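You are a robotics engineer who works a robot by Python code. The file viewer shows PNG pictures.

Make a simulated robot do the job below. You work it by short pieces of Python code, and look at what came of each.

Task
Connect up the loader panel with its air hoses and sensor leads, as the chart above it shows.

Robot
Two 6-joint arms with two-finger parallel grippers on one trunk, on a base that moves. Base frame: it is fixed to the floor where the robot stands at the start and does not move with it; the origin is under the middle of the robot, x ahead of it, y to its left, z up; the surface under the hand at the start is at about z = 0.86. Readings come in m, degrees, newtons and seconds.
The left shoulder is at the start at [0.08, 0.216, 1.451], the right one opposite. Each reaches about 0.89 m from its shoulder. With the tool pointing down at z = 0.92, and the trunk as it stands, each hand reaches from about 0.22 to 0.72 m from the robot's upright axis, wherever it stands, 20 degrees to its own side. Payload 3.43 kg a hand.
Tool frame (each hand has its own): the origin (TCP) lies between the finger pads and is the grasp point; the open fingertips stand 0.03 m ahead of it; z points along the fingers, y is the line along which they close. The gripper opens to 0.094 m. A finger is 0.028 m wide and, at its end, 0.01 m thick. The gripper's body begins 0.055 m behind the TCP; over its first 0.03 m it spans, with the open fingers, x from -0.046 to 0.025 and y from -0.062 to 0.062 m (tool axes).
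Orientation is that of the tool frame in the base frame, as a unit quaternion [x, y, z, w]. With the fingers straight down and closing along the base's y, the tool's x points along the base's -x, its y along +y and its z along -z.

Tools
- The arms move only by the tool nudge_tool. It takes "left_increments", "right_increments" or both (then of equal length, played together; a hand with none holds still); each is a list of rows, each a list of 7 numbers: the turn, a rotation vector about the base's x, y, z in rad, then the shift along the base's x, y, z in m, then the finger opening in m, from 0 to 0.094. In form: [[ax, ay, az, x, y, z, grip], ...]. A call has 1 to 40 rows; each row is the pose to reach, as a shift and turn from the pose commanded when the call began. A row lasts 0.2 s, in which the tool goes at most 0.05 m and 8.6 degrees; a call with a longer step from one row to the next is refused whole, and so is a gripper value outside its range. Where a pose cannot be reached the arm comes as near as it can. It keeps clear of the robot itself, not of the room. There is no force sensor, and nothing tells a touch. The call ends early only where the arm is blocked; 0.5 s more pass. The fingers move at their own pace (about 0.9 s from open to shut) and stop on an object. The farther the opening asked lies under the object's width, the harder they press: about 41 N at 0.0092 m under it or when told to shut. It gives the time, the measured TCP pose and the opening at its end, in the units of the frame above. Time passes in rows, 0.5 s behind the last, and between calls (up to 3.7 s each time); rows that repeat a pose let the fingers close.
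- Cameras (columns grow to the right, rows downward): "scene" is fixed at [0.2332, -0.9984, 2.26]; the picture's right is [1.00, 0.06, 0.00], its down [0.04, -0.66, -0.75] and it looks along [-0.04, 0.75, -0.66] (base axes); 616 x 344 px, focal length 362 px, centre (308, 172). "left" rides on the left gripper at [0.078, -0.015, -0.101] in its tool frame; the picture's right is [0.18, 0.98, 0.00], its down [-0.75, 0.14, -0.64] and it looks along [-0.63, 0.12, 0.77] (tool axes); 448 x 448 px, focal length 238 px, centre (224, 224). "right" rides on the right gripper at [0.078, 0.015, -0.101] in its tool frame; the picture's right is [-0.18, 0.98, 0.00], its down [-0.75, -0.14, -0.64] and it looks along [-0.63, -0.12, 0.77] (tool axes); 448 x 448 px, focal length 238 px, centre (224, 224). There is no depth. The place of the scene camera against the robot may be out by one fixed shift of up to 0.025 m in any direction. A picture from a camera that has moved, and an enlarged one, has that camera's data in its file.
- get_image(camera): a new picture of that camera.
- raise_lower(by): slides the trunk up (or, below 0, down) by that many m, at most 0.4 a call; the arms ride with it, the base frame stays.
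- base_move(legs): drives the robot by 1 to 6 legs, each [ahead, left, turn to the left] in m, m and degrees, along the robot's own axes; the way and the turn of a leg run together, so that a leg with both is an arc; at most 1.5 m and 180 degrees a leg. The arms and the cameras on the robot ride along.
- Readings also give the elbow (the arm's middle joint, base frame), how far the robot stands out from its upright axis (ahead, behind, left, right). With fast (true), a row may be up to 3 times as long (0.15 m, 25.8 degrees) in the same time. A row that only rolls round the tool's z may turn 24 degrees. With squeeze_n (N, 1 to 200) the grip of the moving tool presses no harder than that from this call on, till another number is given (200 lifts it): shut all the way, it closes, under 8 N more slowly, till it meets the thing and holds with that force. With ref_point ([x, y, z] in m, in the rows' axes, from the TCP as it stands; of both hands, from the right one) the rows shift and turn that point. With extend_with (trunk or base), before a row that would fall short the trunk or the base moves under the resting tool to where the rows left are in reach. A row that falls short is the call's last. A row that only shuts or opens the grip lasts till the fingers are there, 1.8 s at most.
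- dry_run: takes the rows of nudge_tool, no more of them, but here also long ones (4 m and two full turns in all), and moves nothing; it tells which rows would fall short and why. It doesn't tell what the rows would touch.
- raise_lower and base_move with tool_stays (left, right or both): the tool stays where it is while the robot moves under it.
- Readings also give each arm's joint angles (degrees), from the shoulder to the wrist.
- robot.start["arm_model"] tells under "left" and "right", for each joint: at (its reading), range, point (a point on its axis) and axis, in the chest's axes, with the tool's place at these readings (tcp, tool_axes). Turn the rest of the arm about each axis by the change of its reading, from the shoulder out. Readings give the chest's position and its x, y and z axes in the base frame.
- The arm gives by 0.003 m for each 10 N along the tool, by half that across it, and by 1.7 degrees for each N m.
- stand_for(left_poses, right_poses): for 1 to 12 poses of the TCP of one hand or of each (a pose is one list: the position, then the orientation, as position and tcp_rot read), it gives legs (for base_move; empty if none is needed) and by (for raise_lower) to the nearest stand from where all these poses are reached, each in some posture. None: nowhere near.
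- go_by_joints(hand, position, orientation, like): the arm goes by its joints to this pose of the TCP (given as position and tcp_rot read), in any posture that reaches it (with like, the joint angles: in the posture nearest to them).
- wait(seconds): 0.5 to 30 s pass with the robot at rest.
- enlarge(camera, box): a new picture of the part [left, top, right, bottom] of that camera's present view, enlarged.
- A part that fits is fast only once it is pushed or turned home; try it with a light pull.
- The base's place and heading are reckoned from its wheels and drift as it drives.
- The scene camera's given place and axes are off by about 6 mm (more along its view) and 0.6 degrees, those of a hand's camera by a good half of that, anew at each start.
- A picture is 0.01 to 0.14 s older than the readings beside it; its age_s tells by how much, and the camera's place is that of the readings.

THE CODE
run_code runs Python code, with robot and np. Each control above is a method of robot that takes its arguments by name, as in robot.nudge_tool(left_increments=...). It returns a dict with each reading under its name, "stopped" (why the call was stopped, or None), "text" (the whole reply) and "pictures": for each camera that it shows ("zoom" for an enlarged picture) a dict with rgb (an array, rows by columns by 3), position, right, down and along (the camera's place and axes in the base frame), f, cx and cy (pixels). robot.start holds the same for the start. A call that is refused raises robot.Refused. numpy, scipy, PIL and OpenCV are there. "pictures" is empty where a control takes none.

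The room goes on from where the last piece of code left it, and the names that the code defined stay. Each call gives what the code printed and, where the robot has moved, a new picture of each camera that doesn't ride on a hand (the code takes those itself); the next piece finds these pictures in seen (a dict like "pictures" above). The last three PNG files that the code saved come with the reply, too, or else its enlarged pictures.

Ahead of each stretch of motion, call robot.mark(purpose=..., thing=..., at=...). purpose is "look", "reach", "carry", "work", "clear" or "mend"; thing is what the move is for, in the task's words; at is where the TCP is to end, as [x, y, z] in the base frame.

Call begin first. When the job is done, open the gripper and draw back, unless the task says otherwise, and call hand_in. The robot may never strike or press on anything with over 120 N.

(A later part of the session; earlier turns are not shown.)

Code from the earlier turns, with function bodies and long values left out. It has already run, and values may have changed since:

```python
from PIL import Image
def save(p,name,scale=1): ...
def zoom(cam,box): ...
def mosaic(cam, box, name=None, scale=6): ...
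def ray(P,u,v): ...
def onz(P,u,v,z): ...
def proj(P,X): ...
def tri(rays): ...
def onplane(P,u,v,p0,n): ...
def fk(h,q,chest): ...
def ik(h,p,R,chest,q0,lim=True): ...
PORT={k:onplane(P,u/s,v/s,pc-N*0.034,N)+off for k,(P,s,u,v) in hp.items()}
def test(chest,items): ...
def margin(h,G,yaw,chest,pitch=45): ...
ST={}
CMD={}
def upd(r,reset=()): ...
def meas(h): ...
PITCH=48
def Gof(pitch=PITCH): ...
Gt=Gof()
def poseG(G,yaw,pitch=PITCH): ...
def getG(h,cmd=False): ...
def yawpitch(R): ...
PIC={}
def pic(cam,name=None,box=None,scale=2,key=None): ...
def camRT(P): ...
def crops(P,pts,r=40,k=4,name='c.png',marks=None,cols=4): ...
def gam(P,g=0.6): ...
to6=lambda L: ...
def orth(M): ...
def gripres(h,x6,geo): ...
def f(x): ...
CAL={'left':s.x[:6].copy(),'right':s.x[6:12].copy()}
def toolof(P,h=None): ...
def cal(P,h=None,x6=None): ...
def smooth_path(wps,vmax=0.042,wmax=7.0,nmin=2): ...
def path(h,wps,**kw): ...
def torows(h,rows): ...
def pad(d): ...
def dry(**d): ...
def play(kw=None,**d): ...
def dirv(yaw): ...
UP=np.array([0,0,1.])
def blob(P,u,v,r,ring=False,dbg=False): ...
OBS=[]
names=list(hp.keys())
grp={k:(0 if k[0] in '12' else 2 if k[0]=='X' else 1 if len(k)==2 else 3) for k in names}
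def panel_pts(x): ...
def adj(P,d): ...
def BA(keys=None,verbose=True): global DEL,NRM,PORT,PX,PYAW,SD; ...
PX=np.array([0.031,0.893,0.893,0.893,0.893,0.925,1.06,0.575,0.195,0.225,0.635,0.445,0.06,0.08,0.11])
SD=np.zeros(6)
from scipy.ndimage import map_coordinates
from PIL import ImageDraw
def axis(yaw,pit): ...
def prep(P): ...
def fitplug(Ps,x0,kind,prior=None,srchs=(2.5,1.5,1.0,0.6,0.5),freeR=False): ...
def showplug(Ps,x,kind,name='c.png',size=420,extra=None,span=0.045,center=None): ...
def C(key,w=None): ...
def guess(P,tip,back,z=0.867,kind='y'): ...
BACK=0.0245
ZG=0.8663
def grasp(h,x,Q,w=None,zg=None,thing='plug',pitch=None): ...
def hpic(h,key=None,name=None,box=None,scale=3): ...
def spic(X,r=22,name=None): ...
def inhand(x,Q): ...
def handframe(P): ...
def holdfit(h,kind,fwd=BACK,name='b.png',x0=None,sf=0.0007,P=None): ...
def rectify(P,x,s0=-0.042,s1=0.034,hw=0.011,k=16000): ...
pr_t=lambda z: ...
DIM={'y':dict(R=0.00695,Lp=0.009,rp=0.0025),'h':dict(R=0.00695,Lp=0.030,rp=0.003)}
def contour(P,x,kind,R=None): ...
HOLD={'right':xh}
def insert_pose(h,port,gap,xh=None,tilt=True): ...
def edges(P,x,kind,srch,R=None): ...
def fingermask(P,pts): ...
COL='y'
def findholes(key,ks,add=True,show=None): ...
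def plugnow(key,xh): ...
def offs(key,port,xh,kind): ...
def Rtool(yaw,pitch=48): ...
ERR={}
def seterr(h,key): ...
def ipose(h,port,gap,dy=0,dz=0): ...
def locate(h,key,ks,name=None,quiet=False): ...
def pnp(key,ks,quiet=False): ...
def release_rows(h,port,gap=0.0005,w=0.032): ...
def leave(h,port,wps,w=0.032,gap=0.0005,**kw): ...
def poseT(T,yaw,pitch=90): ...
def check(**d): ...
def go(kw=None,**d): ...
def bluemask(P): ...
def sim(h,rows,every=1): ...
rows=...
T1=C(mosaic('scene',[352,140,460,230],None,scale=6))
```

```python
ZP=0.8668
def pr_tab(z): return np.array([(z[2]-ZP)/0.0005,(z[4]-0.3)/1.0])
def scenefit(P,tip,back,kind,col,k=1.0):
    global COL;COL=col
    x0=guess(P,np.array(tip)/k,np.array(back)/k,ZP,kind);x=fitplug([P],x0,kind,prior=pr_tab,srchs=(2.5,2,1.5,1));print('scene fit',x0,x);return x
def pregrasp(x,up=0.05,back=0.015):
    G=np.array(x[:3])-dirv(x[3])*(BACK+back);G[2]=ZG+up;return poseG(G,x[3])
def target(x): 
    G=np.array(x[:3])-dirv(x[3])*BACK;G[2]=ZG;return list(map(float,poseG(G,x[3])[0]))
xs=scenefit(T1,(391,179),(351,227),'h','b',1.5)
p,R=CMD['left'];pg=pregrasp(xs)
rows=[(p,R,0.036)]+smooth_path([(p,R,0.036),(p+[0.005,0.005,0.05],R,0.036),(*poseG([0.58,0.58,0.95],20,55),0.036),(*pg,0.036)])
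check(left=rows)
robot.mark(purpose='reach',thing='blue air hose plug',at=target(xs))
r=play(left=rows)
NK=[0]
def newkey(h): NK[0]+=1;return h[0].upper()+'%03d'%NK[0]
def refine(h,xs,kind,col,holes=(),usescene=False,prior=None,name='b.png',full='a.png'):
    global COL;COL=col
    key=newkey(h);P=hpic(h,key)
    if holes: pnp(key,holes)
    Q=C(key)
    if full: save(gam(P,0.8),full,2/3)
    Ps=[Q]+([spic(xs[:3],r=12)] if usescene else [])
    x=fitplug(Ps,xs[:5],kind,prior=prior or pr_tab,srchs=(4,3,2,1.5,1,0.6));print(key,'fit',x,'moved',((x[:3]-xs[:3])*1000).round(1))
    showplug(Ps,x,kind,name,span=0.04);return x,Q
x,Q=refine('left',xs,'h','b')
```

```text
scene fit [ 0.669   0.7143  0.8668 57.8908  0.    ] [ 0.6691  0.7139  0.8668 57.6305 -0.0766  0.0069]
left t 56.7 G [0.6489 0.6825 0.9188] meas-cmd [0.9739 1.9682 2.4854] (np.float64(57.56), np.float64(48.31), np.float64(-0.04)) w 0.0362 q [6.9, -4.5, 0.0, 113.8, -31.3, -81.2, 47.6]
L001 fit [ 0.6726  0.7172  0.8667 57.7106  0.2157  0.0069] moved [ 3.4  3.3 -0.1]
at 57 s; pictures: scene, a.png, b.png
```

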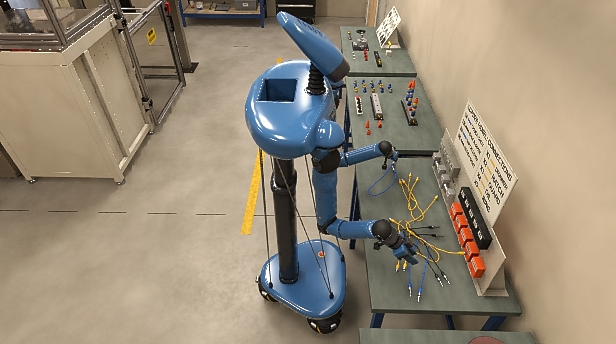

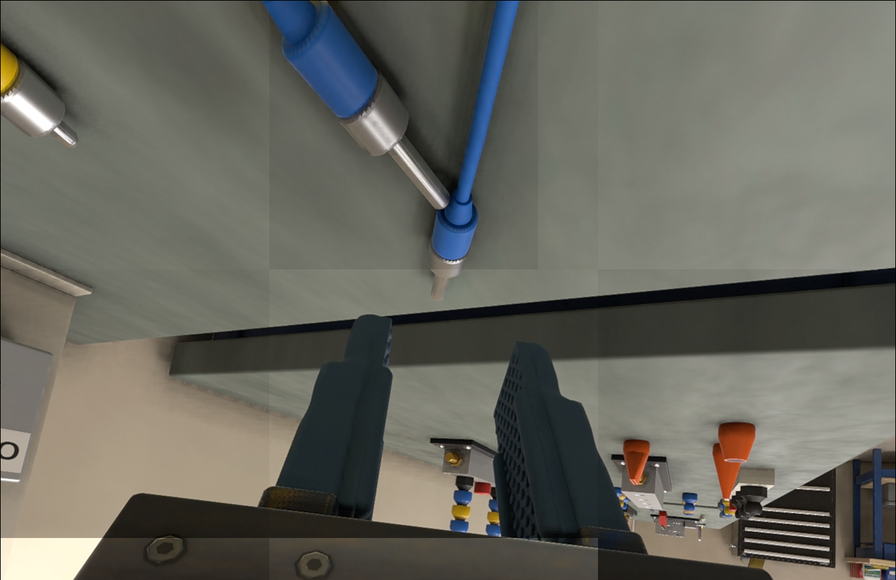

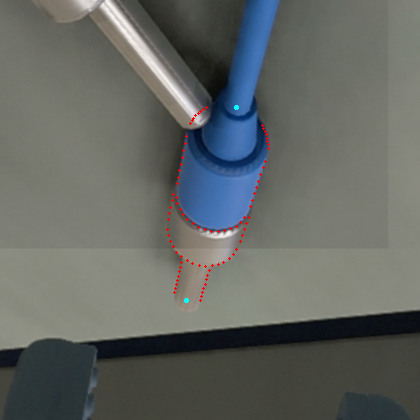

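```python
def fuse(key):
    P=PIC[key];p,R=toolof(P);pm,Rm=P['tool'];DEL[key]=np.r_[0,0,0,0.5*(pm-p)];print('tcp-cam',((pm-p)*1000).round(1))
def refine(h,xs,kind,col,holes=(),usescene=False,prior=None,name='b.png',full='a.png',key=None):
    global COL;COL=col
    if key is None: key=newkey(h);hpic(h,key)
    P=PIC[key]
    if holes: pnp(key,holes)
    else: fuse(key)
    Q=C(key)
    if full: save(gam(P,0.8),full,2/3)
    Ps=[Q]+([spic(xs[:3],r=12)] if usescene else [])
    x=fitplug(Ps[:1],xs[:5],kind,prior=prior or pr_tab,srchs=(4,3,2,1.5,1,0.6));print(key,'fit',x,'moved',((x[:3]-xs[:3])*1000).round(1))
    showplug(Ps,x,kind,name,span=0.04);return x,Q
x,Q=refine('left',xs,'h','b',usescene=True,key='L001',full=None)
xs2=fitplug([spic(xs[:3],r=12)],x[:5],'h',prior=pr_tab);print(xs2)
```

```text
tcp-cam [1.7 0.6 1. ]
L001 fit [ 0.6738  0.7183  0.8668 57.6349  0.4092  0.0069] moved [4.7 4.3 0. ]
[ 0.6734  0.7148  0.8668 61.371   0.0945  0.0069]
at 57 s; pictures: b.png
```

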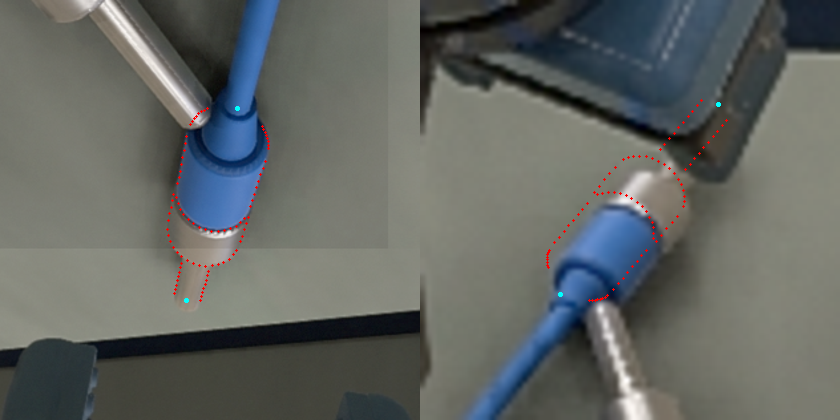

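```python
r=grasp('left',x,Q,thing='blue air hose plug')
def holdfit(h,kind,fwd=BACK,name='b.png',x0=None,sf=0.0012,P=None,col=None,verbose=True):
    global COL
    if col: COL=col
    P=P or hpic(h,box=[187,150,261,224],scale=6);Q=handframe(P);prep(Q)
    pr=lambda z:np.array([(z[0]-fwd)/sf,(z[1]-np.radians(z[3])*0.024)/0.0003,z[3]/0.6])
    best=None
    starts=[np.array(x0)[:5]] if x0 is not None else []
    starts+=[np.array([fwd,0,zr+0.029*np.radians(p_),0,p_]) for zr in(-0.0012,0,0.0012) for p_ in(-2.5,0,2.5)]
    for x_ in starts:
        x=fitplug([Q],x_,kind,prior=pr,srchs=(0.9,0.6,0.4,0.3))
        e,n,ok,mm,ids=edges(Q,x,kind,0.35);d=((proj(Q,contour(Q,x,kind)[0])-e)*n).sum(1)/mm
        sc=(np.exp(-(d/0.1)**2)*ok*np.where(ids==4,1.5,1)).sum()
        if best is None or sc>best[0]: best=(sc,x)
    x=best[1]
    if name: showplug([Q],x,kind,name,size=480,span=0.02,center=np.array([0.005,0,0]))
    if verbose: print('in hand',(x[:3]*1000).round(2),x[3:5].round(2),'score',round(best[0],1))
    return x,P
xh,Ph=holdfit('left','h',col='b')
```

```text
errG [0.0902 1.1855 1.4   ]
left t 58.7 G [0.6612 0.6973 0.8664] meas-cmd [0.6499 0.9425 1.5314] (np.float64(57.61), np.float64(48.04), np.float64(-0.07)) w 0.0126 q [9.2, -3.4, 0.0, 103.2, -31.7, -71.8, 50.8]
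in hand [24.01  0.27  0.53] [0.19 1.27] score 26.0
at 59 s; pictures: scene, b.png
```

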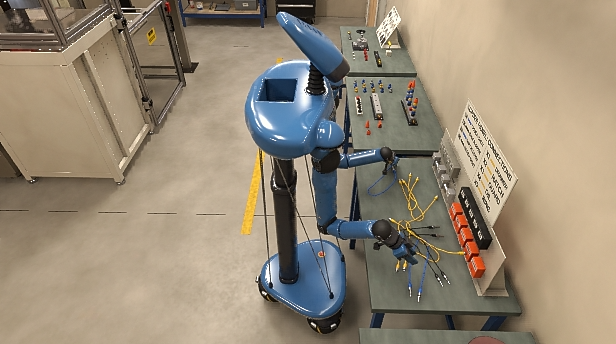

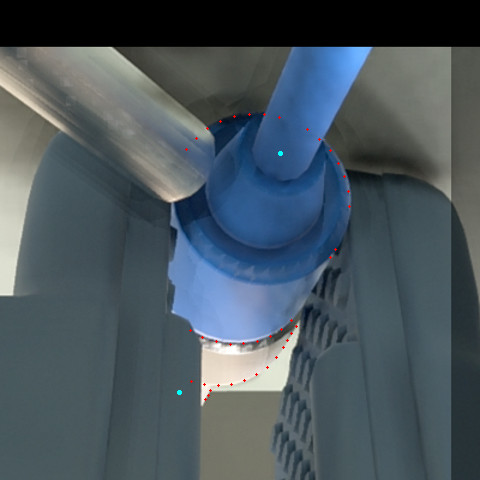

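```python
HOLD['left']=xh;KIND={'left':'h','right':'y'}
def prepose(h,port,kind):
    p,R=insert_pose(h,port,DIM[kind]['Lp']+0.016)
    return p+np.cross(UP,NRM)*(-0.006 if h=='left' else 0.006)-UP*0.005,R
def endat(h,port): return list(map(float,insert_pose(h,port,0)[0]))
G0=getG('left',True);pre=prepose('left','HO','h')
rows=path('left',[poseG(G0+[0.006,0.004,0.035],54),poseG([0.75,0.675,0.93],18),pre])
check(left=rows)
robot.mark(purpose='carry',thing='blue air hose plug to HATCH OPEN',at=endat('left','HO'))
r=play(left=rows)
def measure(h,port,kind,col,holes,full='a.png',refit=True,name='b.png'):
    key=newkey(h);P=hpic(h,key);pnp(key,holes)
    if refit:
        xh,_=holdfit(h,kind,fwd=HOLD[h][0],col=col,x0=HOLD[h],name=name);HOLD[h]=xh
    offs(key,port,HOLD[h],kind);seterr(h,key)
    if full:
        Q=C(key);im=Image.fromarray(gam(P,0.8)['rgb']);d=ImageDraw.Draw(im)
        for k in names:
            if (PORT[k]-Q['position'])@Q['along']>0.02:
                u,v=proj(Q,PORT[k]);d.ellipse([u-2,v-2,u+2,v+2],fill=(0,255,0))
        im.resize((896,580),Image.LANCZOS).save(full)
    return key
key=measure('left','HO','h','b',['HO','HS','CO','CS'])
```

```text
left t 61.2 G [0.8111 0.6588 0.9251] meas-cmd [-0.3126  0.2138  0.2424] (np.float64(1.53), np.float64(49.4), np.float64(0.17)) w 0.0126 q [17.8, 14.2, 0.0, 93.0, 11.2, -68.2, -16.8]
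  HO [654.1 638. ] size [1.3 6.9] REJECT
  HS [262.5 563.2] size [7.  7.3] ok
 del [-0.3 -0.5 -0.4 -0.1 -0.9  1.2] res 0.17
in hand [22.97  0.36 -0.36] [ 0.66 -1.46] score 31.8
collar [-46.95  -5.9   -4.18] tip [-16.99  -5.6   -5.67] axis deg [ 0.57 -2.84]
err [0.1116 0.0007 1.7256] [0.1644 0.1192 0.0029]
at 61 s; pictures: scene, b.png, a.png
```

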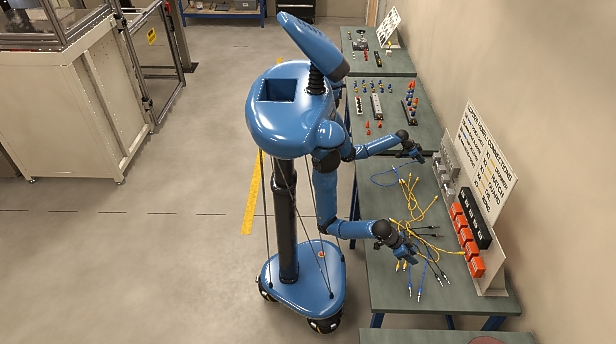

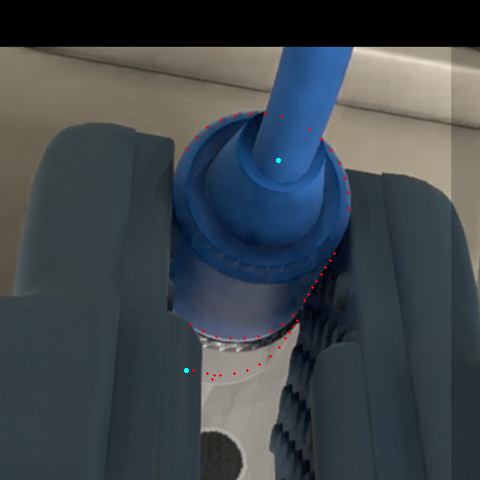

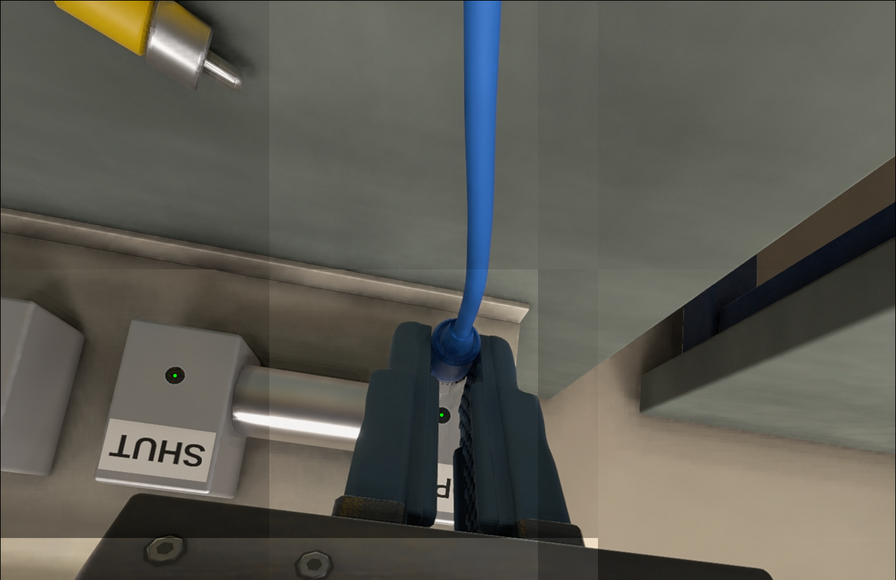

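```python
def ring(P,x,s_,r_,ths):
    F=np.array(x[:3]);a=axis(x[3],x[4]);c=np.array(P['position'])-F;e1=c-(c@a)*a;e1/=np.linalg.norm(e1);e2=np.cross(a,e1);t=np.radians(ths)
    return F+a*s_+r_*(np.cos(t)[:,None]*e1+np.sin(t)[:,None]*e2),F+a*s_
def hgroups(P,x,kind):
    R=0.00695;G=[]
    for a0 in range(95,265,17): G.append(('rear',*ring(P,x,-0.0291,R-0.00005,np.linspace(a0,a0+17,8))))
    for a0 in range(-72,72,18): G.append(('bnd',*ring(P,x,-0.0129,R,np.linspace(a0,a0+18,8))))
    for a0 in range(-72,72,18): G.append(('front',*ring(P,x,-0.0005,R+0.00037,np.linspace(a0,a0+18,8))))
    return G
def holdfit(h,kind,fwd=BACK,name='b.png',x0=None,sf=0.001,P=None,col='y',verbose=True):
    P=P or hpic(h,box=[187,147,261,221],scale=6);Q=handframe(P);img=prep(Q)
    ds=np.arange(-16,16.01,0.25)
    def samp(S): return np.stack([map_coordinates(img[:,:,c],[S[...,1]-.5,S[...,0]-.5],order=1,mode='nearest') for c in range(3)],-1)
    ch=lambda c:(c[...,0]+c[...,1]-2*c[...,2])/(c.sum(-1)+10)*250*(1 if col=='y' else -1)
    def profiles(x):
        out=[]
        for i,(nm,pts,c) in enumerate(hgroups(Q,x,kind)):
            if fingermask(Q,pts).any(): continue
            uv=proj(Q,pts);n=uv-proj(Q,c);n/=np.linalg.norm(n,axis=1)[:,None]
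            S=uv[:,None,:]+ds[None,:,None]*n[:,None,:];a_=samp(S+n[:,None,:]).mean(0);b_=samp(S-n[:,None,:]).mean(0)
            if nm=='front': g=np.linalg.norm(a_-b_,axis=-1)
            elif col=='k': g=np.clip((np.log(a_.mean(-1)+10)-np.log(b_.mean(-1)+10))*100,0,None)
            elif col=='y':
                f_=lambda c:(c[...,1]-c[...,2])/(c.sum(-1)+10)*400
                g=np.clip(f_(b_)-f_(a_),0,None)
            else: g=np.clip(ch(b_)-ch(a_),0,None)
            out.append((i,nm,uv.mean(0),n.mean(0)/np.linalg.norm(n.mean(0)),g))
        return out
    x=np.array([fwd,0,0.0003,0,0.3]) if x0 is None else np.array(x0[:5])
    from scipy.optimize import minimize
    sc=np.array([1e-3,1e-3,1e-3,1,1])
    for it in range(3):
        pf=profiles(x);w=[]
        def cen(z): 
            G=hgroups(Q,z,kind);return np.array([proj(Q,G[p[0]][1]).mean(0) for p in pf])
        c0=cen(x);Nn=np.array([p[3] for p in pf]);J=np.stack([((cen(x+np.eye(5)[k]*sc*0.1)-c0)*Nn).sum(1)/0.1 for k in range(5)],1)
        from scipy.ndimage import gaussian_filter1d
        Gs=np.array([gaussian_filter1d(p[4],3) for p in pf]);mx=Gs.max(1)
        ref={nm:max(4,np.median([m for m,p in zip(mx,pf) if p[1]==nm] or [4])) for nm in('rear','bnd','front')}
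        Gs=np.array([np.minimum(g/max(ref[p[1]],g.max()*0.7),1.5)*(0.7 if p[1]=='front' else 1) for g,p in zip(Gs,pf)])
        def cost(d):
            o=J@d;z=x+d*sc
            return -sum(np.interp(o[i],ds,Gs[i],0,0) for i in range(len(pf)))+0.25*(((z[0]-fwd)/sf)**2+((z[1]-np.radians(z[3])*0.024)/0.0004)**2+(z[3]/0.5)**2+((z[4]-0.3)/4)**2)
        st=[np.array([0,0,zr+0.029*17.45*p_,0,p_]) for zr in np.arange(-1.4,1.41,0.2) for p_ in np.arange(-4,4.1,0.5)] if it==0 else [np.zeros(5)]
        st=sorted(st,key=cost)[:4]
        b=min((minimize(cost,s0,method='Nelder-Mead',options=dict(initial_simplex=np.r_[[s0],s0+np.diag([.4,.1,.1,.2,.3])],xatol=0.005,fatol=0.002)) for s0 in st),key=lambda s:s.fun);x=x+b.x*sc
    if name: showplug([Q],x,kind,name,size=480,span=0.017,center=np.array([0.005,0,0.002]))
    if verbose: print('in hand',(x[:3]*1000).round(2),x[3:5].round(2),'score',round(-b.fun,1),'of',len(pf))
    return x,P
_=holdfit('left','h',fwd=0.024,P=Ph,col='b',name=None)
xh,P2=holdfit('left','h',fwd=0.024,col='b')
HOLD['left']=xh;F,a,T=offs(key,'HO',xh,'h')
def scenecheck(port,F,a,kind,name='c.png'):
    Sx=spic(PORT[port]-NRM*0.02,r=9);c=proj(Sx,PORT[port])
    k=4;im=Image.fromarray(gam(Sx,0.7)['rgb']);im=im.resize((im.width*k,im.height*k),Image.BICUBIC);d=ImageDraw.Draw(im)
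    sh=np.zeros(2)
    o=[o for o in OBS if o[0][0]=='S' and o[1]==port][0];P0=adj(PIC[o[0]],SD);sh=np.array(o[2:4])-proj(P0,PORT[port])
    for s_ in np.linspace(0,DIM[kind]['Lp'],4):
        u,v=(proj(Sx,F+a*s_)+sh)*k;d.ellipse([u-1,v-1,u+1,v+1],fill=(0,255,0))
    u,v=(c+sh)*k;d.ellipse([u-1,v-1,u+1,v+1],fill=(255,0,0))
    print('1mm up =',((proj(Sx,PORT[port]+UP*0.001)-c)*k).round(1),'1mm left =',((proj(Sx,PORT[port]+[0,0.001,0])-c)*k).round(1))
    im.save(name)
scenecheck('HO',F,a,'h')
```

```text
in hand [24.02  0.24  0.58] [0.19 1.44] score 11.1 of 16
in hand [23.9   0.21 -0.34] [ 0.15 -0.47] score 9.8 of 16
collar [-46.02  -6.06  -4.19] tip [-16.04  -6.02  -5.16] axis deg [ 0.06 -1.86]
1mm up = [ 1.  -3.2] 1mm left = [-0.8 -2.6]
at 61 s; pictures: b.png, c.png
```

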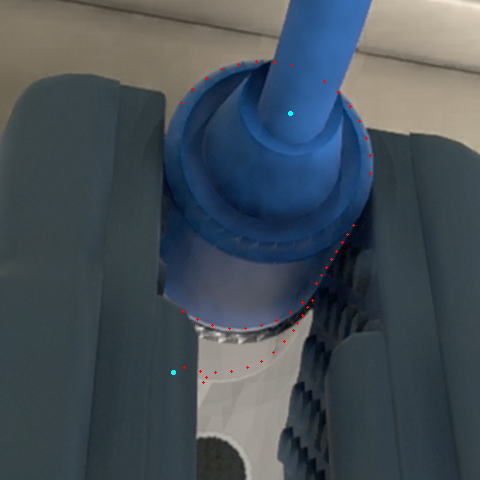

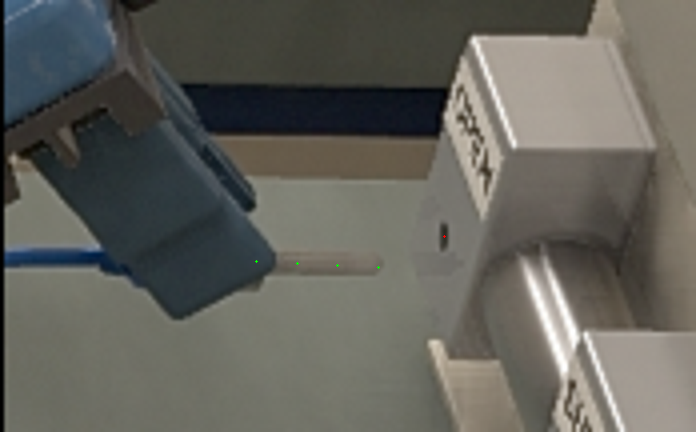

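```python
HOLD['left']=np.array([0.0245,0.0002,0.0002,0.1,0.6]);offs(key,'HO',HOLD['left'],'h')
def slide(h,port,gaps,**kw):
    return play(**{h:[(*ipose(h,port,g,**kw),0.0) for g in gaps]})
def status(h,port,kind,holes,refit=False,col='y',full=None,name=None):
    e=ERR[h];key=newkey(h);P=hpic(h,key);pnp(key,holes,quiet=True)
    x=HOLD[h]
    if refit: x,_=holdfit(h,kind,fwd=HOLD[h][0],col=col,x0=HOLD[h],name=name)
    out=offs(key,port,HOLD[h],kind);seterr(h,key);print(' give mm',((ERR[h][0]-e[0])*1000).round(1));ERR[h]=e
    if full: save(gam(P,0.8),full,2/3)
    return out
r=slide('left','HO',[0.040,0.035,0.031,0.027,0.022])
F,a,T=status('left','HO','h',['HS'],refit=True,col='b',name='b.png');scenecheck('HO',F,a,'h')
```

```text
collar [-45.41  -6.07  -3.66] tip [-15.41  -6.06  -4.07] axis deg [ 0.01 -0.79]
left t 62.5 G [0.8342 0.6664 0.9284] meas-cmd [-0.4988  1.0019  0.258 ] (np.float64(1.58), np.float64(49.15), np.float64(-0.35)) w 0.0126 q [17.9, 17.9, 0.0, 88.3, 11.8, -67.1, -17.0]
in hand [24.08  0.31  0.54] [0.28 1.63] score 10.4 of 16
collar [-22.08  -0.51  -0.41] tip [ 7.92 -0.51 -0.73] axis deg [ 0.01 -0.61]
err [ 0.05   -0.4946  1.5763] [-0.2424  0.7189 -0.0369]
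 give mm [-0.1 -0.5 -0.1]
1mm up = [ 1.  -3.2] 1mm left = [-0.8 -2.6]
at 62 s; pictures: scene, b.png, c.png
```

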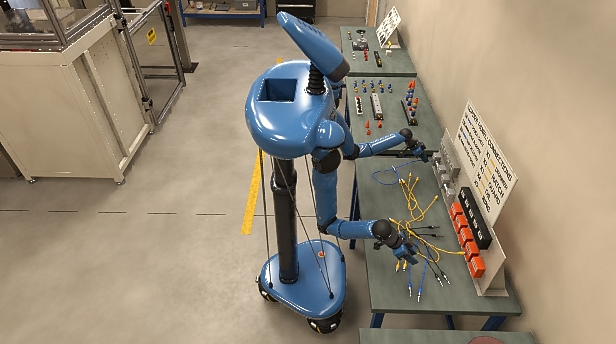

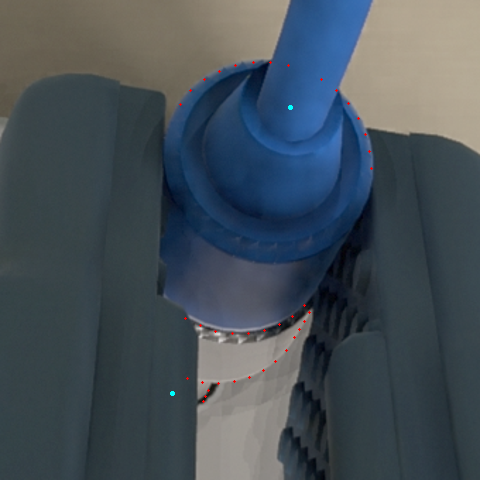

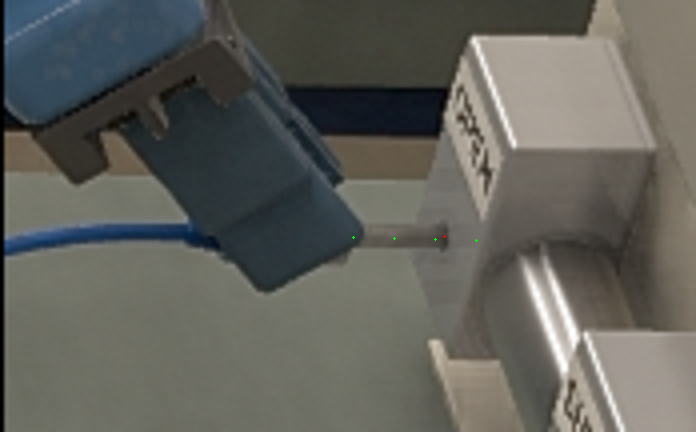

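```python
HOLD['left']=np.array([0.0242,0.0003,0.0005,0.2,1.3])
robot.mark(purpose='work',thing='press blue air hose plug home in HATCH OPEN',at=endat('left','HO'))
r=slide('left','HO',[0.018,0.012,0.006,0.001,-0.003,-0.006])
F,a,T=status('left','HO','h',['HS'],refit=True,col='b');scenecheck('HO',F,a,'h')
```

```text
left t 63.8 G [0.8594 0.667  0.9302] meas-cmd [-3.5176  0.8236  2.0124] (np.float64(1.73), np.float64(50.13), np.float64(-0.26)) w 0.0126 q [17.0, 22.4, 0.0, 81.8, 11.1, -65.7, -16.4]
in hand [24.2   0.27  0.46] [0.2  1.54] score 11.5 of 16
collar [ 2.09 -0.56 -0.26] tip [32.09 -0.54 -0.61] axis deg [ 0.04 -0.67]
err [-3.7781 -0.6569  1.7518] [-0.2037  0.7761 -0.054 ]
 give mm [-3.9 -0.7  0. ]
1mm up = [ 1.  -3.2] 1mm left = [-0.8 -2.6]
at 64 s; pictures: scene, c.png
```

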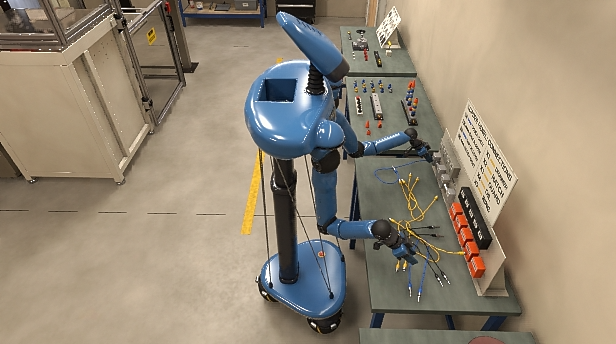

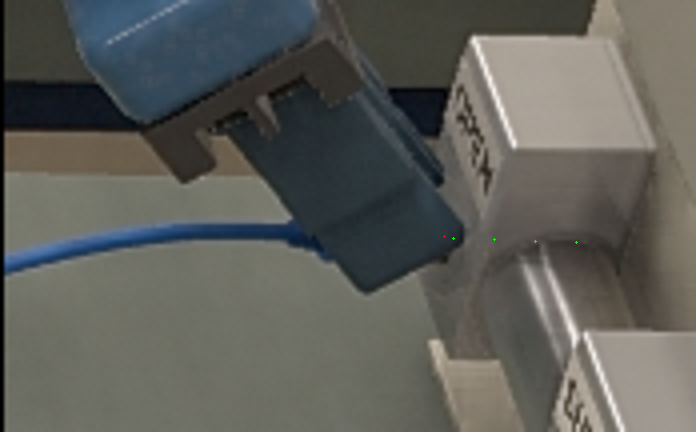

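```python
g0=getG('left')
r=slide('left','HO',[-0.009]);print('moved',(getG('left')-g0)*1000)
F,a,T=status('left','HO','h',['HS'],refit=True,col='b',name='b.png')
```

```text
left t 64.3 G [0.8594 0.667  0.9302] meas-cmd [-6.516   0.7287  2.0125] (np.float64(1.63), np.float64(50.12), np.float64(-0.22)) w 0.0126 q [17.0, 22.7, 0.0, 81.2, 11.0, -65.6, -16.4]
moved [0.0001 0.001  0.    ]
in hand [24.18  0.26  0.47] [0.18 1.57] score 11.5 of 16
collar [ 2.09 -0.53 -0.23] tip [32.08 -0.52 -0.62] axis deg [ 0.03 -0.75]
err [-6.7797 -0.7245  1.8145] [-0.2255  0.8595 -0.0639]
 give mm [-6.9 -0.7  0.1]
at 64 s; pictures: scene, b.png
```

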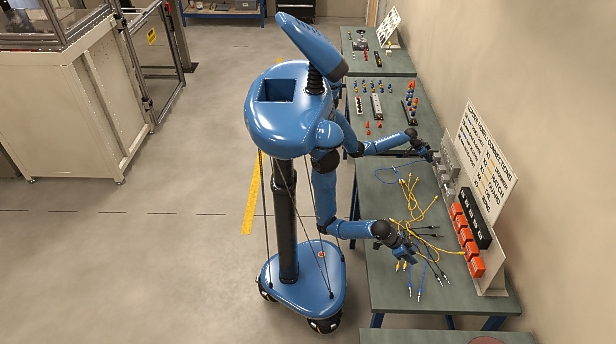

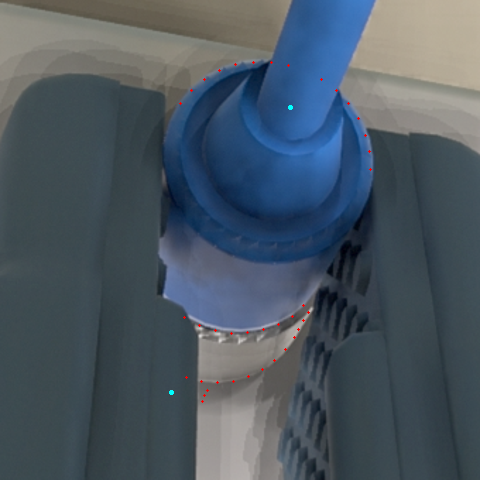

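```python
g0=getG('left')
robot.mark(purpose='work',thing='light pull on blue air hose plug in HATCH OPEN',at=endat('left','HO'))
r=slide('left','HO',[-0.003,0.001]);print('moved',(getG('left')-g0)*1000)
T1=C(mosaic('scene',[352,140,460,230],None,scale=6));save(gam(T1,0.8),'a.png',1.5)
```

```text
left t 65.0 G [0.8594 0.667  0.9301] meas-cmd [3.439  1.0036 1.8682] (np.float64(1.77), np.float64(49.76), np.float64(-0.16)) w 0.0126 q [17.1, 21.8, 0.0, 82.9, 11.1, -65.7, -16.4]
moved [-0.04   -0.0445 -0.1443]
at 65 s; pictures: scene, a.png
```

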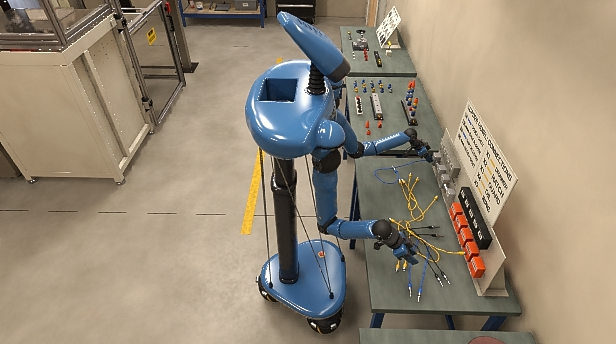

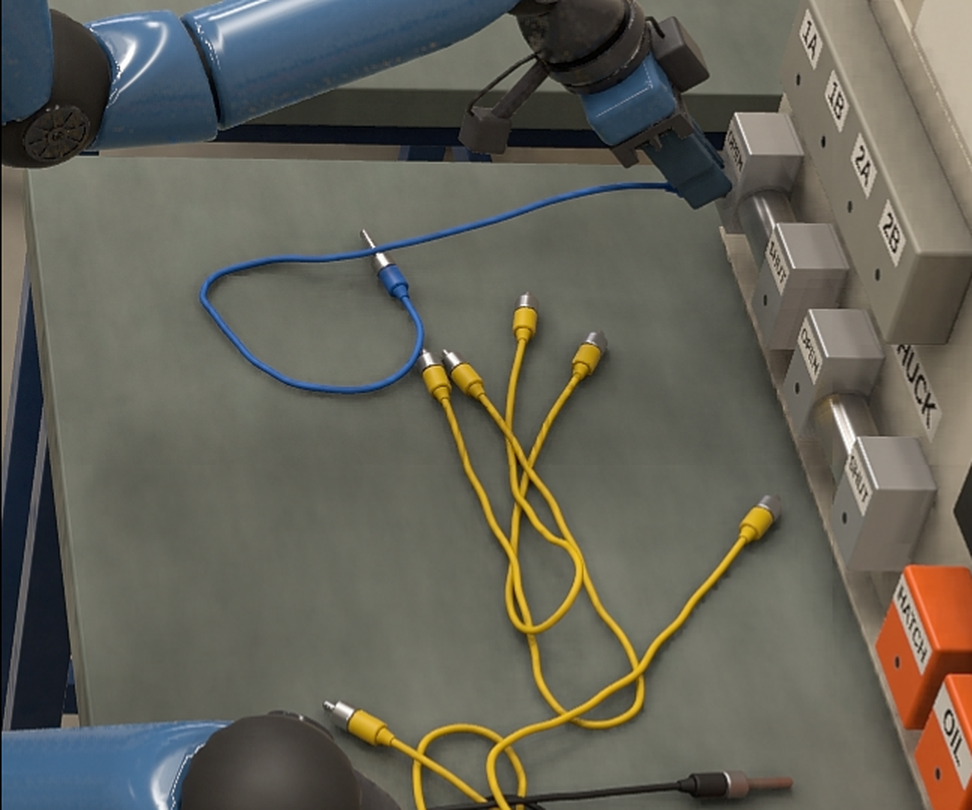

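```python
DONE=['RING','HO']
def grip_pts(w):
    P=[]
    for sg in(-1,1):
        for z in np.linspace(-0.055,0.0295,8):
            th=0.010 if z>0.012 else 0.018
            for x in(-0.014,0,0.014):
                for y in(w/2,w/2+th): P.append((x,sg*y,z))
    for x in(-0.026,0,0.026):
        for y in np.linspace(-0.058,0.058,7):
            for z in(-0.055,-0.085,-0.12): P.append((x,y,z))
    for y in(-0.03,0,0.03):
        for z in(-0.075,-0.1,-0.13): P.append((-0.047,y,z))
    for x in(0.065,0.1):
        for y in(-0.033,0.033):
            for z in(-0.085,-0.125): P.append((x,y,z))
    return np.array(P)
def clearance(rows,skip=()):
    Uv=np.cross(UP,NRM);n0=PX[1];best=(9,)
    boxes=[('low',(0,PORT['GUARD']@Uv-0.032,0.903),(0.04,PORT['HO']@Uv+0.022,0.976)),('up',(0,PORT['X5']@Uv-0.04,1.04),(0.04,PORT['1A']@Uv+0.04,1.112)),('plate',(0.034,-0.2,0.86),(0.2,0.72,1.42))]
    for k in DONE:
        if k not in skip: u=PORT[k]@Uv;boxes.append((k,(-0.038,u-0.0075,PORT[k][2]-0.0075),(0,u+0.0075,PORT[k][2]+0.0075)))
    for i,(p,R,g) in enumerate(rows):
        X=p+grip_pts(max(g,0.013))@R.T;Y=np.stack([X@NRM-n0,X@Uv,X[:,2]],1)
        for nm,lo,hi in boxes:
            d=np.linalg.norm(np.maximum(0,np.maximum(np.array(lo)-Y,Y-np.array(hi))),axis=1).min()
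            if d<best[0]: best=(round(d,4),nm,i)
    print('clearance',best);return best
xs=scenefit(T1,(778,494),(751,533),'y','y',1.5)
rows=leave('left','HO',[poseG([0.79,0.69,1.04],-5),poseG([0.70,0.76,1.13],-20)],gap=-0.002)
check(left=rows)
robot.mark(purpose='clear',thing='blue air hose plug in HATCH OPEN',at=list(map(float,rows[-1][0])))
r=play(left=rows)
clearance([(*pregrasp(xs),0.032),(*pregrasp(xs,0,0),0.032)])
robot.mark(purpose='reach',thing='sensor lead plug',at=target(xs))
def trunk(by):
    z0=ST['chest position'][2];m0={h:meas(h)[0] for h in CMD}
    r=upd(robot.raise_lower(by=by))
    for h in CMD: CMD[h]=(CMD[h][0]+UP*by,CMD[h][1]);print(h,(getG(h)-getG(h,True))*1000)
    print(ST['chest position'])
trunk(-0.08)
rows=path('right',[(*poseG([0.73,0.15,0.98],25),0.032),(*poseG([0.80,0.35,0.95],xs[3]-3),0.032),(*pregrasp(xs),0.032)])
clearance(rows);r=go(right=rows)
x,Q=refine('right',xs,'y','y',holes=['CO','HS','HO','CS'],usescene=True)
```

```text
scene fit [ 0.8791  0.4408  0.8668 56.029   0.    ] [ 0.8788  0.4395  0.8668 54.279   0.1159  0.007 ]
left t 68.0 G [0.7031 0.7595 1.1307] meas-cmd [ 3.1467 -0.5325  0.7137] (np.float64(-19.93), np.float64(48.14), np.float64(0.1)) w 0.0325 q [42.7, 27.1, 0.0, 114.1, 40.0, -112.8, -37.3]
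clearance (np.float64(0.0), 'low', 1)
left [ 2.7532 -0.2183  1.3785]
right [0.498  0.346  2.0104]
[0.1724, 0.3041, 1.3108]
clearance (np.float64(0.0007), 'low', 15)
right t 73.2 G [0.8542 0.4089 0.9158] meas-cmd [-1.4779  1.4413 -0.5202] (np.float64(54.27), np.float64(48.35), np.float64(0.11)) w 0.0324 q [-21.3, 35.2, 0.0, 71.8, 22.3, -71.6, -33.1]
  CO [749.1 668.1] size [ 5.5 19.4] REJECT
  HS [885.5 665.6] size [6.8 6.9] ok
  HO [997.3 665.8] size [16.1 11.1] REJECT
  CS [387.1 637.7] size [7.3 7.3] ok
 del [ 0.7  0.5 -0.5 -0.1 -1.5 -1.5] res 0.57
R006 fit [ 0.8791  0.4405  0.8667 53.0322 -0.0096  0.007 ] moved [ 0.4  1.  -0.1]
at 73 s; pictures: scene, a.png, b.png
```

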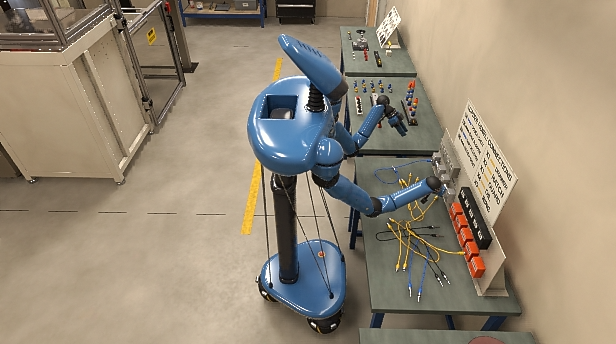

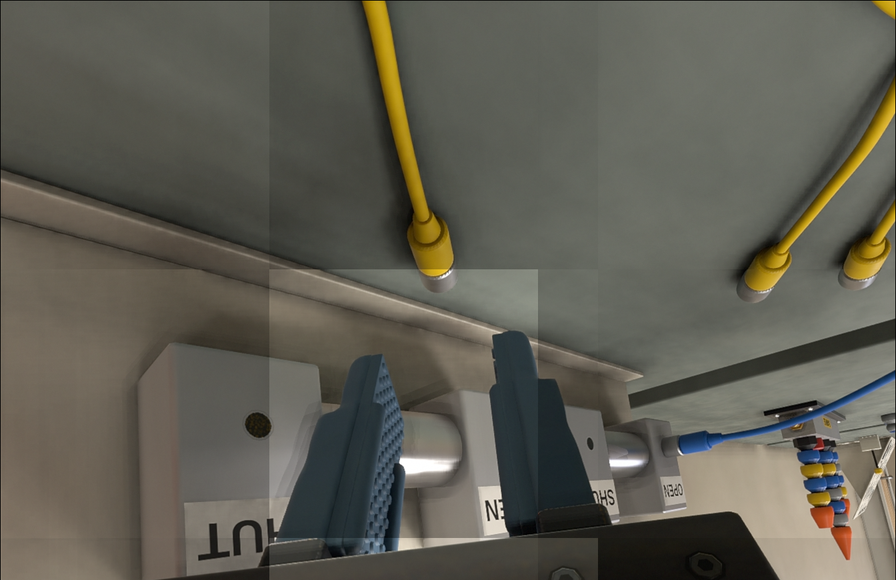

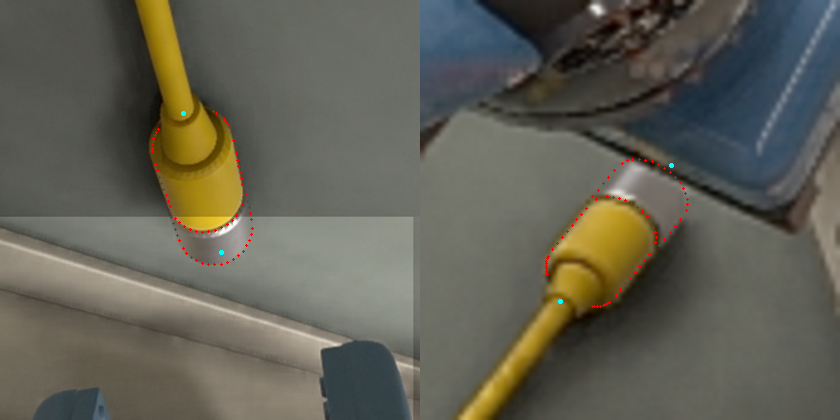

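```python
Qh=handframe(PIC['L_a']);p_,R_=Qh['tp']
for uv in [(200,741),(1152,853),(112,868)]:
    X=onplane(Qh,*uv,p_+R_@np.array([0.0246,0,0]),R_[:,0]);print(R_.T@(X-p_))
Uv=np.cross(UP,NRM)
Q=C('R006')
for uv in [(178,343),(319,366),(184,503)]:
    X=onplane(Q,uv[0]*1.5,uv[1]*1.5,PORT['CS'],NRM)-PORT['CS'];print('CS block',X@Uv,X[2])
Qd=C('R_e')
for uv in [(872,467),(1142,423),(1204,712),(900,746)]:
    X=onplane(Qd,*uv,PORT['DRAWER'],NRM)-PORT['DRAWER'];print('sensor block',X@Uv,X[2])
def grip_pts(w):
    P=[]
    for sg in(-1,1):
        for z in np.linspace(-0.055,0.0295,18):
            th=0.010 if z>0.010 else 0.018
            for x_ in(-0.014,0,0.014):
                for y in(w/2,w/2+th): P.append((x_,sg*y,z))
    for x_ in(-0.025,-0.012,0,0.025):
        for y in np.linspace(-1,1,13):
            for z,hw in((-0.055,0.046),(-0.07,0.056),(-0.085,0.058),(-0.12,0.058)): P.append((x_,y*hw,z))
    for y in(-0.03,0,0.03):
        for z in(-0.075,-0.1,-0.13): P.append((-0.047,y,z))
    for x_ in(0.065,0.1):
        for y in(-0.033,0.033):
            for z in(-0.085,-0.125): P.append((x_,y,z))
    return np.array(P)
def clearance(rows,skip=(),need=None):
    Uv=np.cross(UP,NRM);n0=PX[1];best=(9,);zl=PORT['CS'][2]
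    boxes=[('up',(0,PORT['X5']@Uv-0.04,1.04),(0.04,PORT['1A']@Uv+0.04,1.112)),('plate',(0.034,-0.2,0.86),(0.2,0.72,1.42)),('barrel',(0.003,PORT['CS']@Uv,zl-0.015),(0.04,PORT['HO']@Uv,zl+0.02))]
    for k in names:
        if grp[k] in(1,3): hw=0.021 if grp[k]==1 else 0.032;boxes.append((k+'blk',(0,PORT[k]@Uv-hw,zl-0.02),(0.04,PORT[k]@Uv+hw,zl+0.044)))
    for k in DONE:
        if k not in skip: u=PORT[k]@Uv;boxes.append((k,(-0.038,u-0.0075,PORT[k][2]-0.0075),(0,u+0.0075,PORT[k][2]+0.0075)))
    for i,(p,R,g) in enumerate(rows):
        gp=grip_pts(max(g,0.013));X=p+gp@R.T;Y=np.stack([X@NRM-n0,X@Uv,X[:,2]],1)
        for nm,lo,hi in boxes:
            dd=np.linalg.norm(np.maximum(0,np.maximum(np.array(lo)-Y,Y-np.array(hi))),axis=1);d=dd.min()
            if d<best[0]: best=(round(float(d),4),nm,i,gp[dd.argmin()])
    print('clearance',best)
    if need is not None and best[0]<need: raise RuntimeError('too close')
    return best
G=x[:3]-dirv(x[3])*BACK
for yw in(53,47,42):
    for dz in(0,0.016,0.03): clearance([(*poseG(G+UP*dz,yw),0.027)])
```

```text
[ 0.0246 -0.0454 -0.0558]
[ 0.0246  0.0453 -0.0552]
[ 0.0246 -0.0453 -0.0685]
CS block -0.019890226616832235 -0.020933516765969218
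CS block 0.021157845507340935 -0.020794706800428164
CS block -0.019866283502901916 0.021054813676150363
sensor block -0.03027969135152188 -0.0203784061436022
sensor block 0.03010839169742222 -0.020081249193229844
sensor block 0.029453047303215497 0.0460660476197412
sensor block -0.034535484443881125 0.045162645545558155
clearance (0.0048, 'CSblk', 0, array([-0.025, -0.056, -0.07 ]))
clearance (0.0013, 'barrel', 0, array([-0.014 , -0.0315,  0.0046]))
clearance (0.0, 'barrel', 0, array([-0.014 , -0.0315,  0.0096]))
clearance (0.0096, 'CSblk', 0, array([-0.014 , -0.0315, -0.0103]))
clearance (0.0028, 'barrel', 0, array([-0.014 , -0.0315,  0.0046]))
clearance (0.0002, 'barrel', 0, array([-0.014 , -0.0315,  0.0096]))
clearance (0.0106, 'CSblk', 0, array([-0.014 , -0.0315, -0.0103]))
clearance (0.0045, 'barrel', 0, array([-0.014 , -0.0315,  0.0046]))
clearance (0.0018, 'barrel', 0, array([-0.014 , -0.0315,  0.0096]))
at 73 s; pictures: none, as the robot has not moved
```

```python
def grasp(h,x,Q,w=None,zg=None,thing='plug',pitch=None,yaw=None,mid=(0.006,0.016),back=None,need=0.002):
    p,R=Q['tp'];errG=((p+R@Gt)-getG(h,True))*0.7
    G=np.array(x[:3])-axis(x[3],x[4])*(back or BACK);G[2]=ZG if zg is None else zg
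    yaw=x[3] if yaw is None else yaw;pitch=PITCH if pitch is None else pitch
    tp=poseG(G-errG,yaw,pitch);md=poseG(G-errG+UP*mid[1]-dirv(x[3])*mid[0],yaw,pitch)
    rows=path(h,[(*md,w),(*tp,w)],vmax=0.025)
    clearance([(a+errG,b,c) for a,b,c in rows[1:]],need=need)
    rows.append((*tp,0.0))
    robot.mark(purpose='reach',thing=thing,at=list(map(float,tp[0])))
    return go(**{h:rows})
r=grasp('right',x,Q,w=0.027,yaw=48,mid=(0.018,0.018),thing='sensor lead plug')
HOLD['right'],_=holdfit('right','y',col='y')
```

```text
clearance (0.0086, 'CSblk', 0, array([-0.014 , -0.0315,  0.0096]))
right t 75.0 G [0.8645 0.4211 0.8661] meas-cmd [-0.7996 -0.4366  0.2474] (np.float64(47.87), np.float64(48.2), np.float64(0.03)) w 0.0127 q [-23.5, 35.6, 0.0, 62.2, 18.5, -60.1, -28.2]
in hand [24.11 -0.31 -0.11] [-0.18  0.95] score 12.9 of 16
at 75 s; pictures: scene, b.png
```

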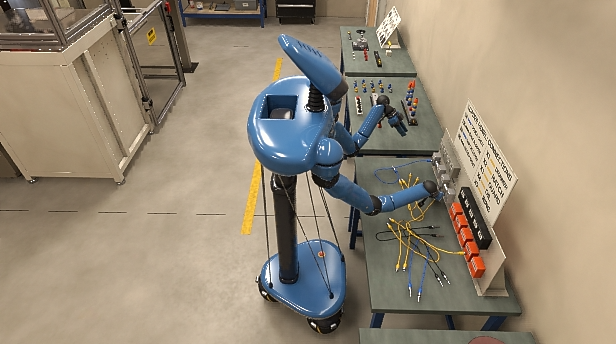

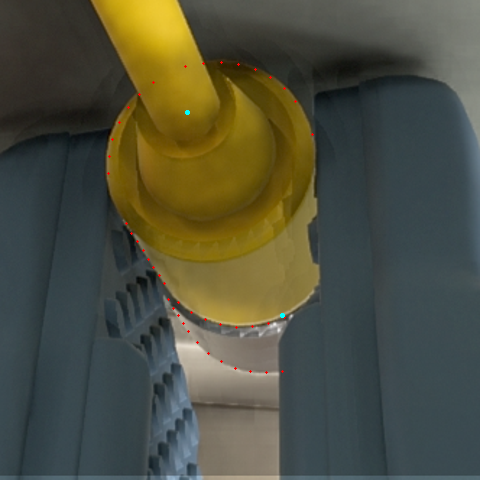

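```python
G0=getG('right',True);pre=prepose('right','X5','y')
rows=path('right',[poseG(G0+[-0.025,-0.028,0.035],46),poseG([0.80,0.25,1.01],22),poseG([0.815,0.04,1.055],3),pre])
clearance(rows,need=0.004)
robot.mark(purpose='carry',thing='sensor lead plug to X5',at=endat('right','X5'))
r=go(right=rows)
key=measure('right','X5','y','y',['X5','X4','X3','X2','GUARD','DRAWER','OIL'])
F,a,T=offs(key,'X5',HOLD['right'],'y');scenecheck('X5',F,a,'y')
```

```text
clearance (0.0172, 'barrel', 0, array([-0.014 , -0.0245,  0.0096]))
right t 78.9 G [ 0.8534 -0.007   1.0608] meas-cmd [-0.1135  0.8139  0.6445] (np.float64(1.89), np.float64(49.14), np.float64(0.15)) w 0.0127 q [12.6, 33.1, 0.0, 105.3, 9.7, -98.2, -9.5]
  X5 [664.9 622.5] size [7.8 7.9] ok
  X4 [895.1 586.6] size [7.8 8. ] ok
  X3 [1143.2  548. ] size [7.9 8. ] ok
  GUARD [443.  220.8] size [6.6 6.7] ok
  DRAWER [984.6  96.7] size [6.5 6.8] ok
 del [-0.9 -2.  -1.4 -0.1 -0.1 -1.6] res 1.94
in hand [24.24 -0.35 -0.11] [-0.15  0.9 ] score 11.9 of 16
collar [-24.55   6.21  -4.2 ] tip [-15.55   6.2   -4.18] axis deg [-0.07  0.16]
err [0.3173 0.2589 0.7176] [ 0.1405 -0.2121 -0.0123]
collar [-24.55   6.21  -4.2 ] tip [-15.55   6.2   -4.18] axis deg [-0.07  0.16]
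1mm up = [ 1.8 -3.6] 1mm left = [-1.7 -4.6]
at 79 s; pictures: scene, b.png, a.png, c.png
```

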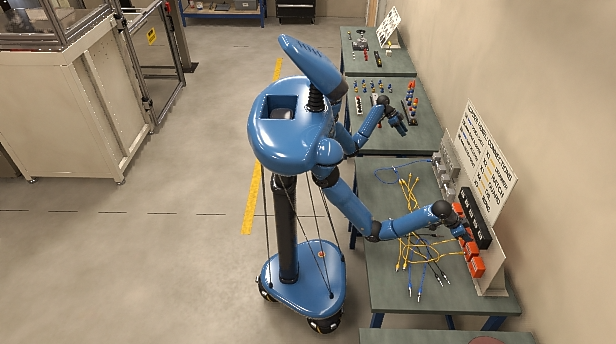

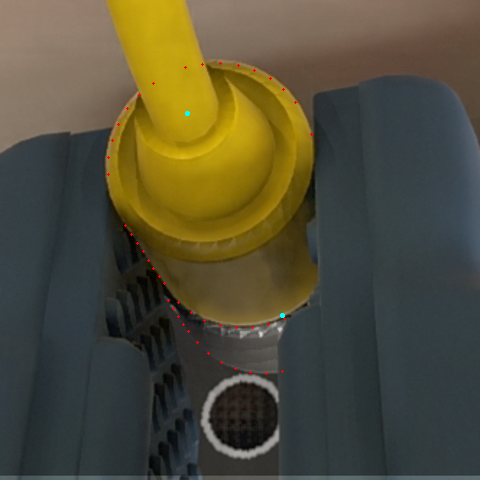

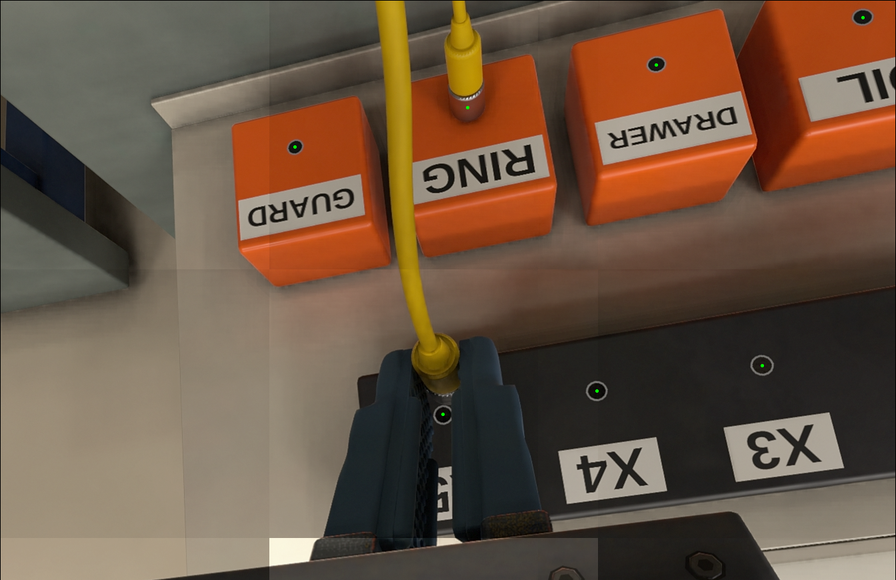

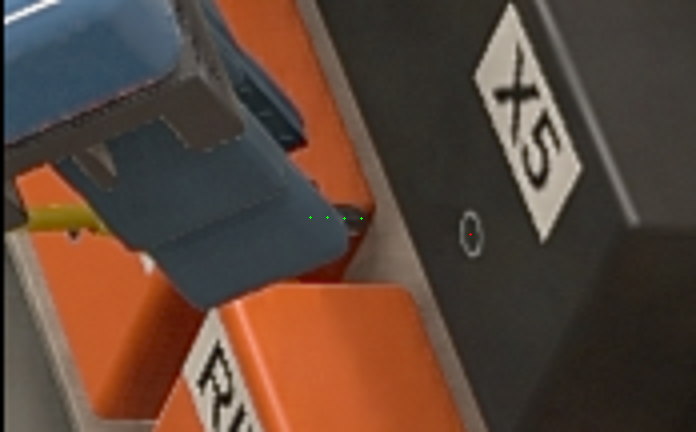

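```python
s=BA(keys=['L_b','R_b','R_c','R_d','R_e','L002','R006',key],verbose=False);print(PX,CAL,np.abs(s.fun[:120]).max())
pnp(key,['X5','X4','X3','GUARD','DRAWER'],quiet=True);offs(key,'X5',HOLD['right'],'y');seterr('right',key)
def press(h,port,kind,holes,over=0.0065,thing=''):
    if kind=='y': gaps=[0.017,0.012,0.008,0.004,0.0005,-0.003,-over]
    else: gaps=[0.018,0.012,0.006,0.001,-0.003,-over]
    robot.mark(purpose='work',thing='press '+thing+' home in '+port,at=endat(h,port))
    slide(h,port,gaps)
    return status(h,port,kind,holes)
F,a,T=press('right','X5','y',['X4','X3','GUARD','DRAWER'],thing='sensor lead plug');scenecheck('X5',F,a,'y')
```

```text
[0.0317 0.9017 0.9016 0.9016 0.9015 0.9305 1.0654 0.5794 0.1992 0.2271 0.6393 0.4493 0.06   0.08   0.1099] {'left': array([-0.0031, -0.0055, -0.0037, -0.0024,  0.0011,  0.0014]), 'right': array([-0.001 ,  0.    , -0.0011,  0.0016,  0.0007,  0.0002])} 1.3779366450265433
collar [-24.17   6.18  -4.63] tip [-15.17   6.18  -4.63] axis deg [-0.01  0.04]
err [0.3668 0.5205 1.1364] [ 0.2117 -0.0868  0.0387]
right t 81.0 G [ 0.8778 -0.0131  1.0648] meas-cmd [-6.4851 -0.0814  0.0785] (np.float64(1.88), np.float64(49.87), np.float64(-0.2)) w 0.0127 q [12.2, 37.4, 0.0, 98.2, 8.9, -96.4, -10.0]
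collar [ 0.65 -0.1  -0.13] tip [ 9.65 -0.12 -0.26] axis deg [-0.12 -0.83]
err [-5.4655  0.2539  1.3583] [-0.0785  0.7358 -0.0025]
 give mm [-5.8 -0.3  0.2]
1mm up = [ 1.8 -3.6] 1mm left = [-1.7 -4.6]
at 82 s; pictures: scene, c.png
```

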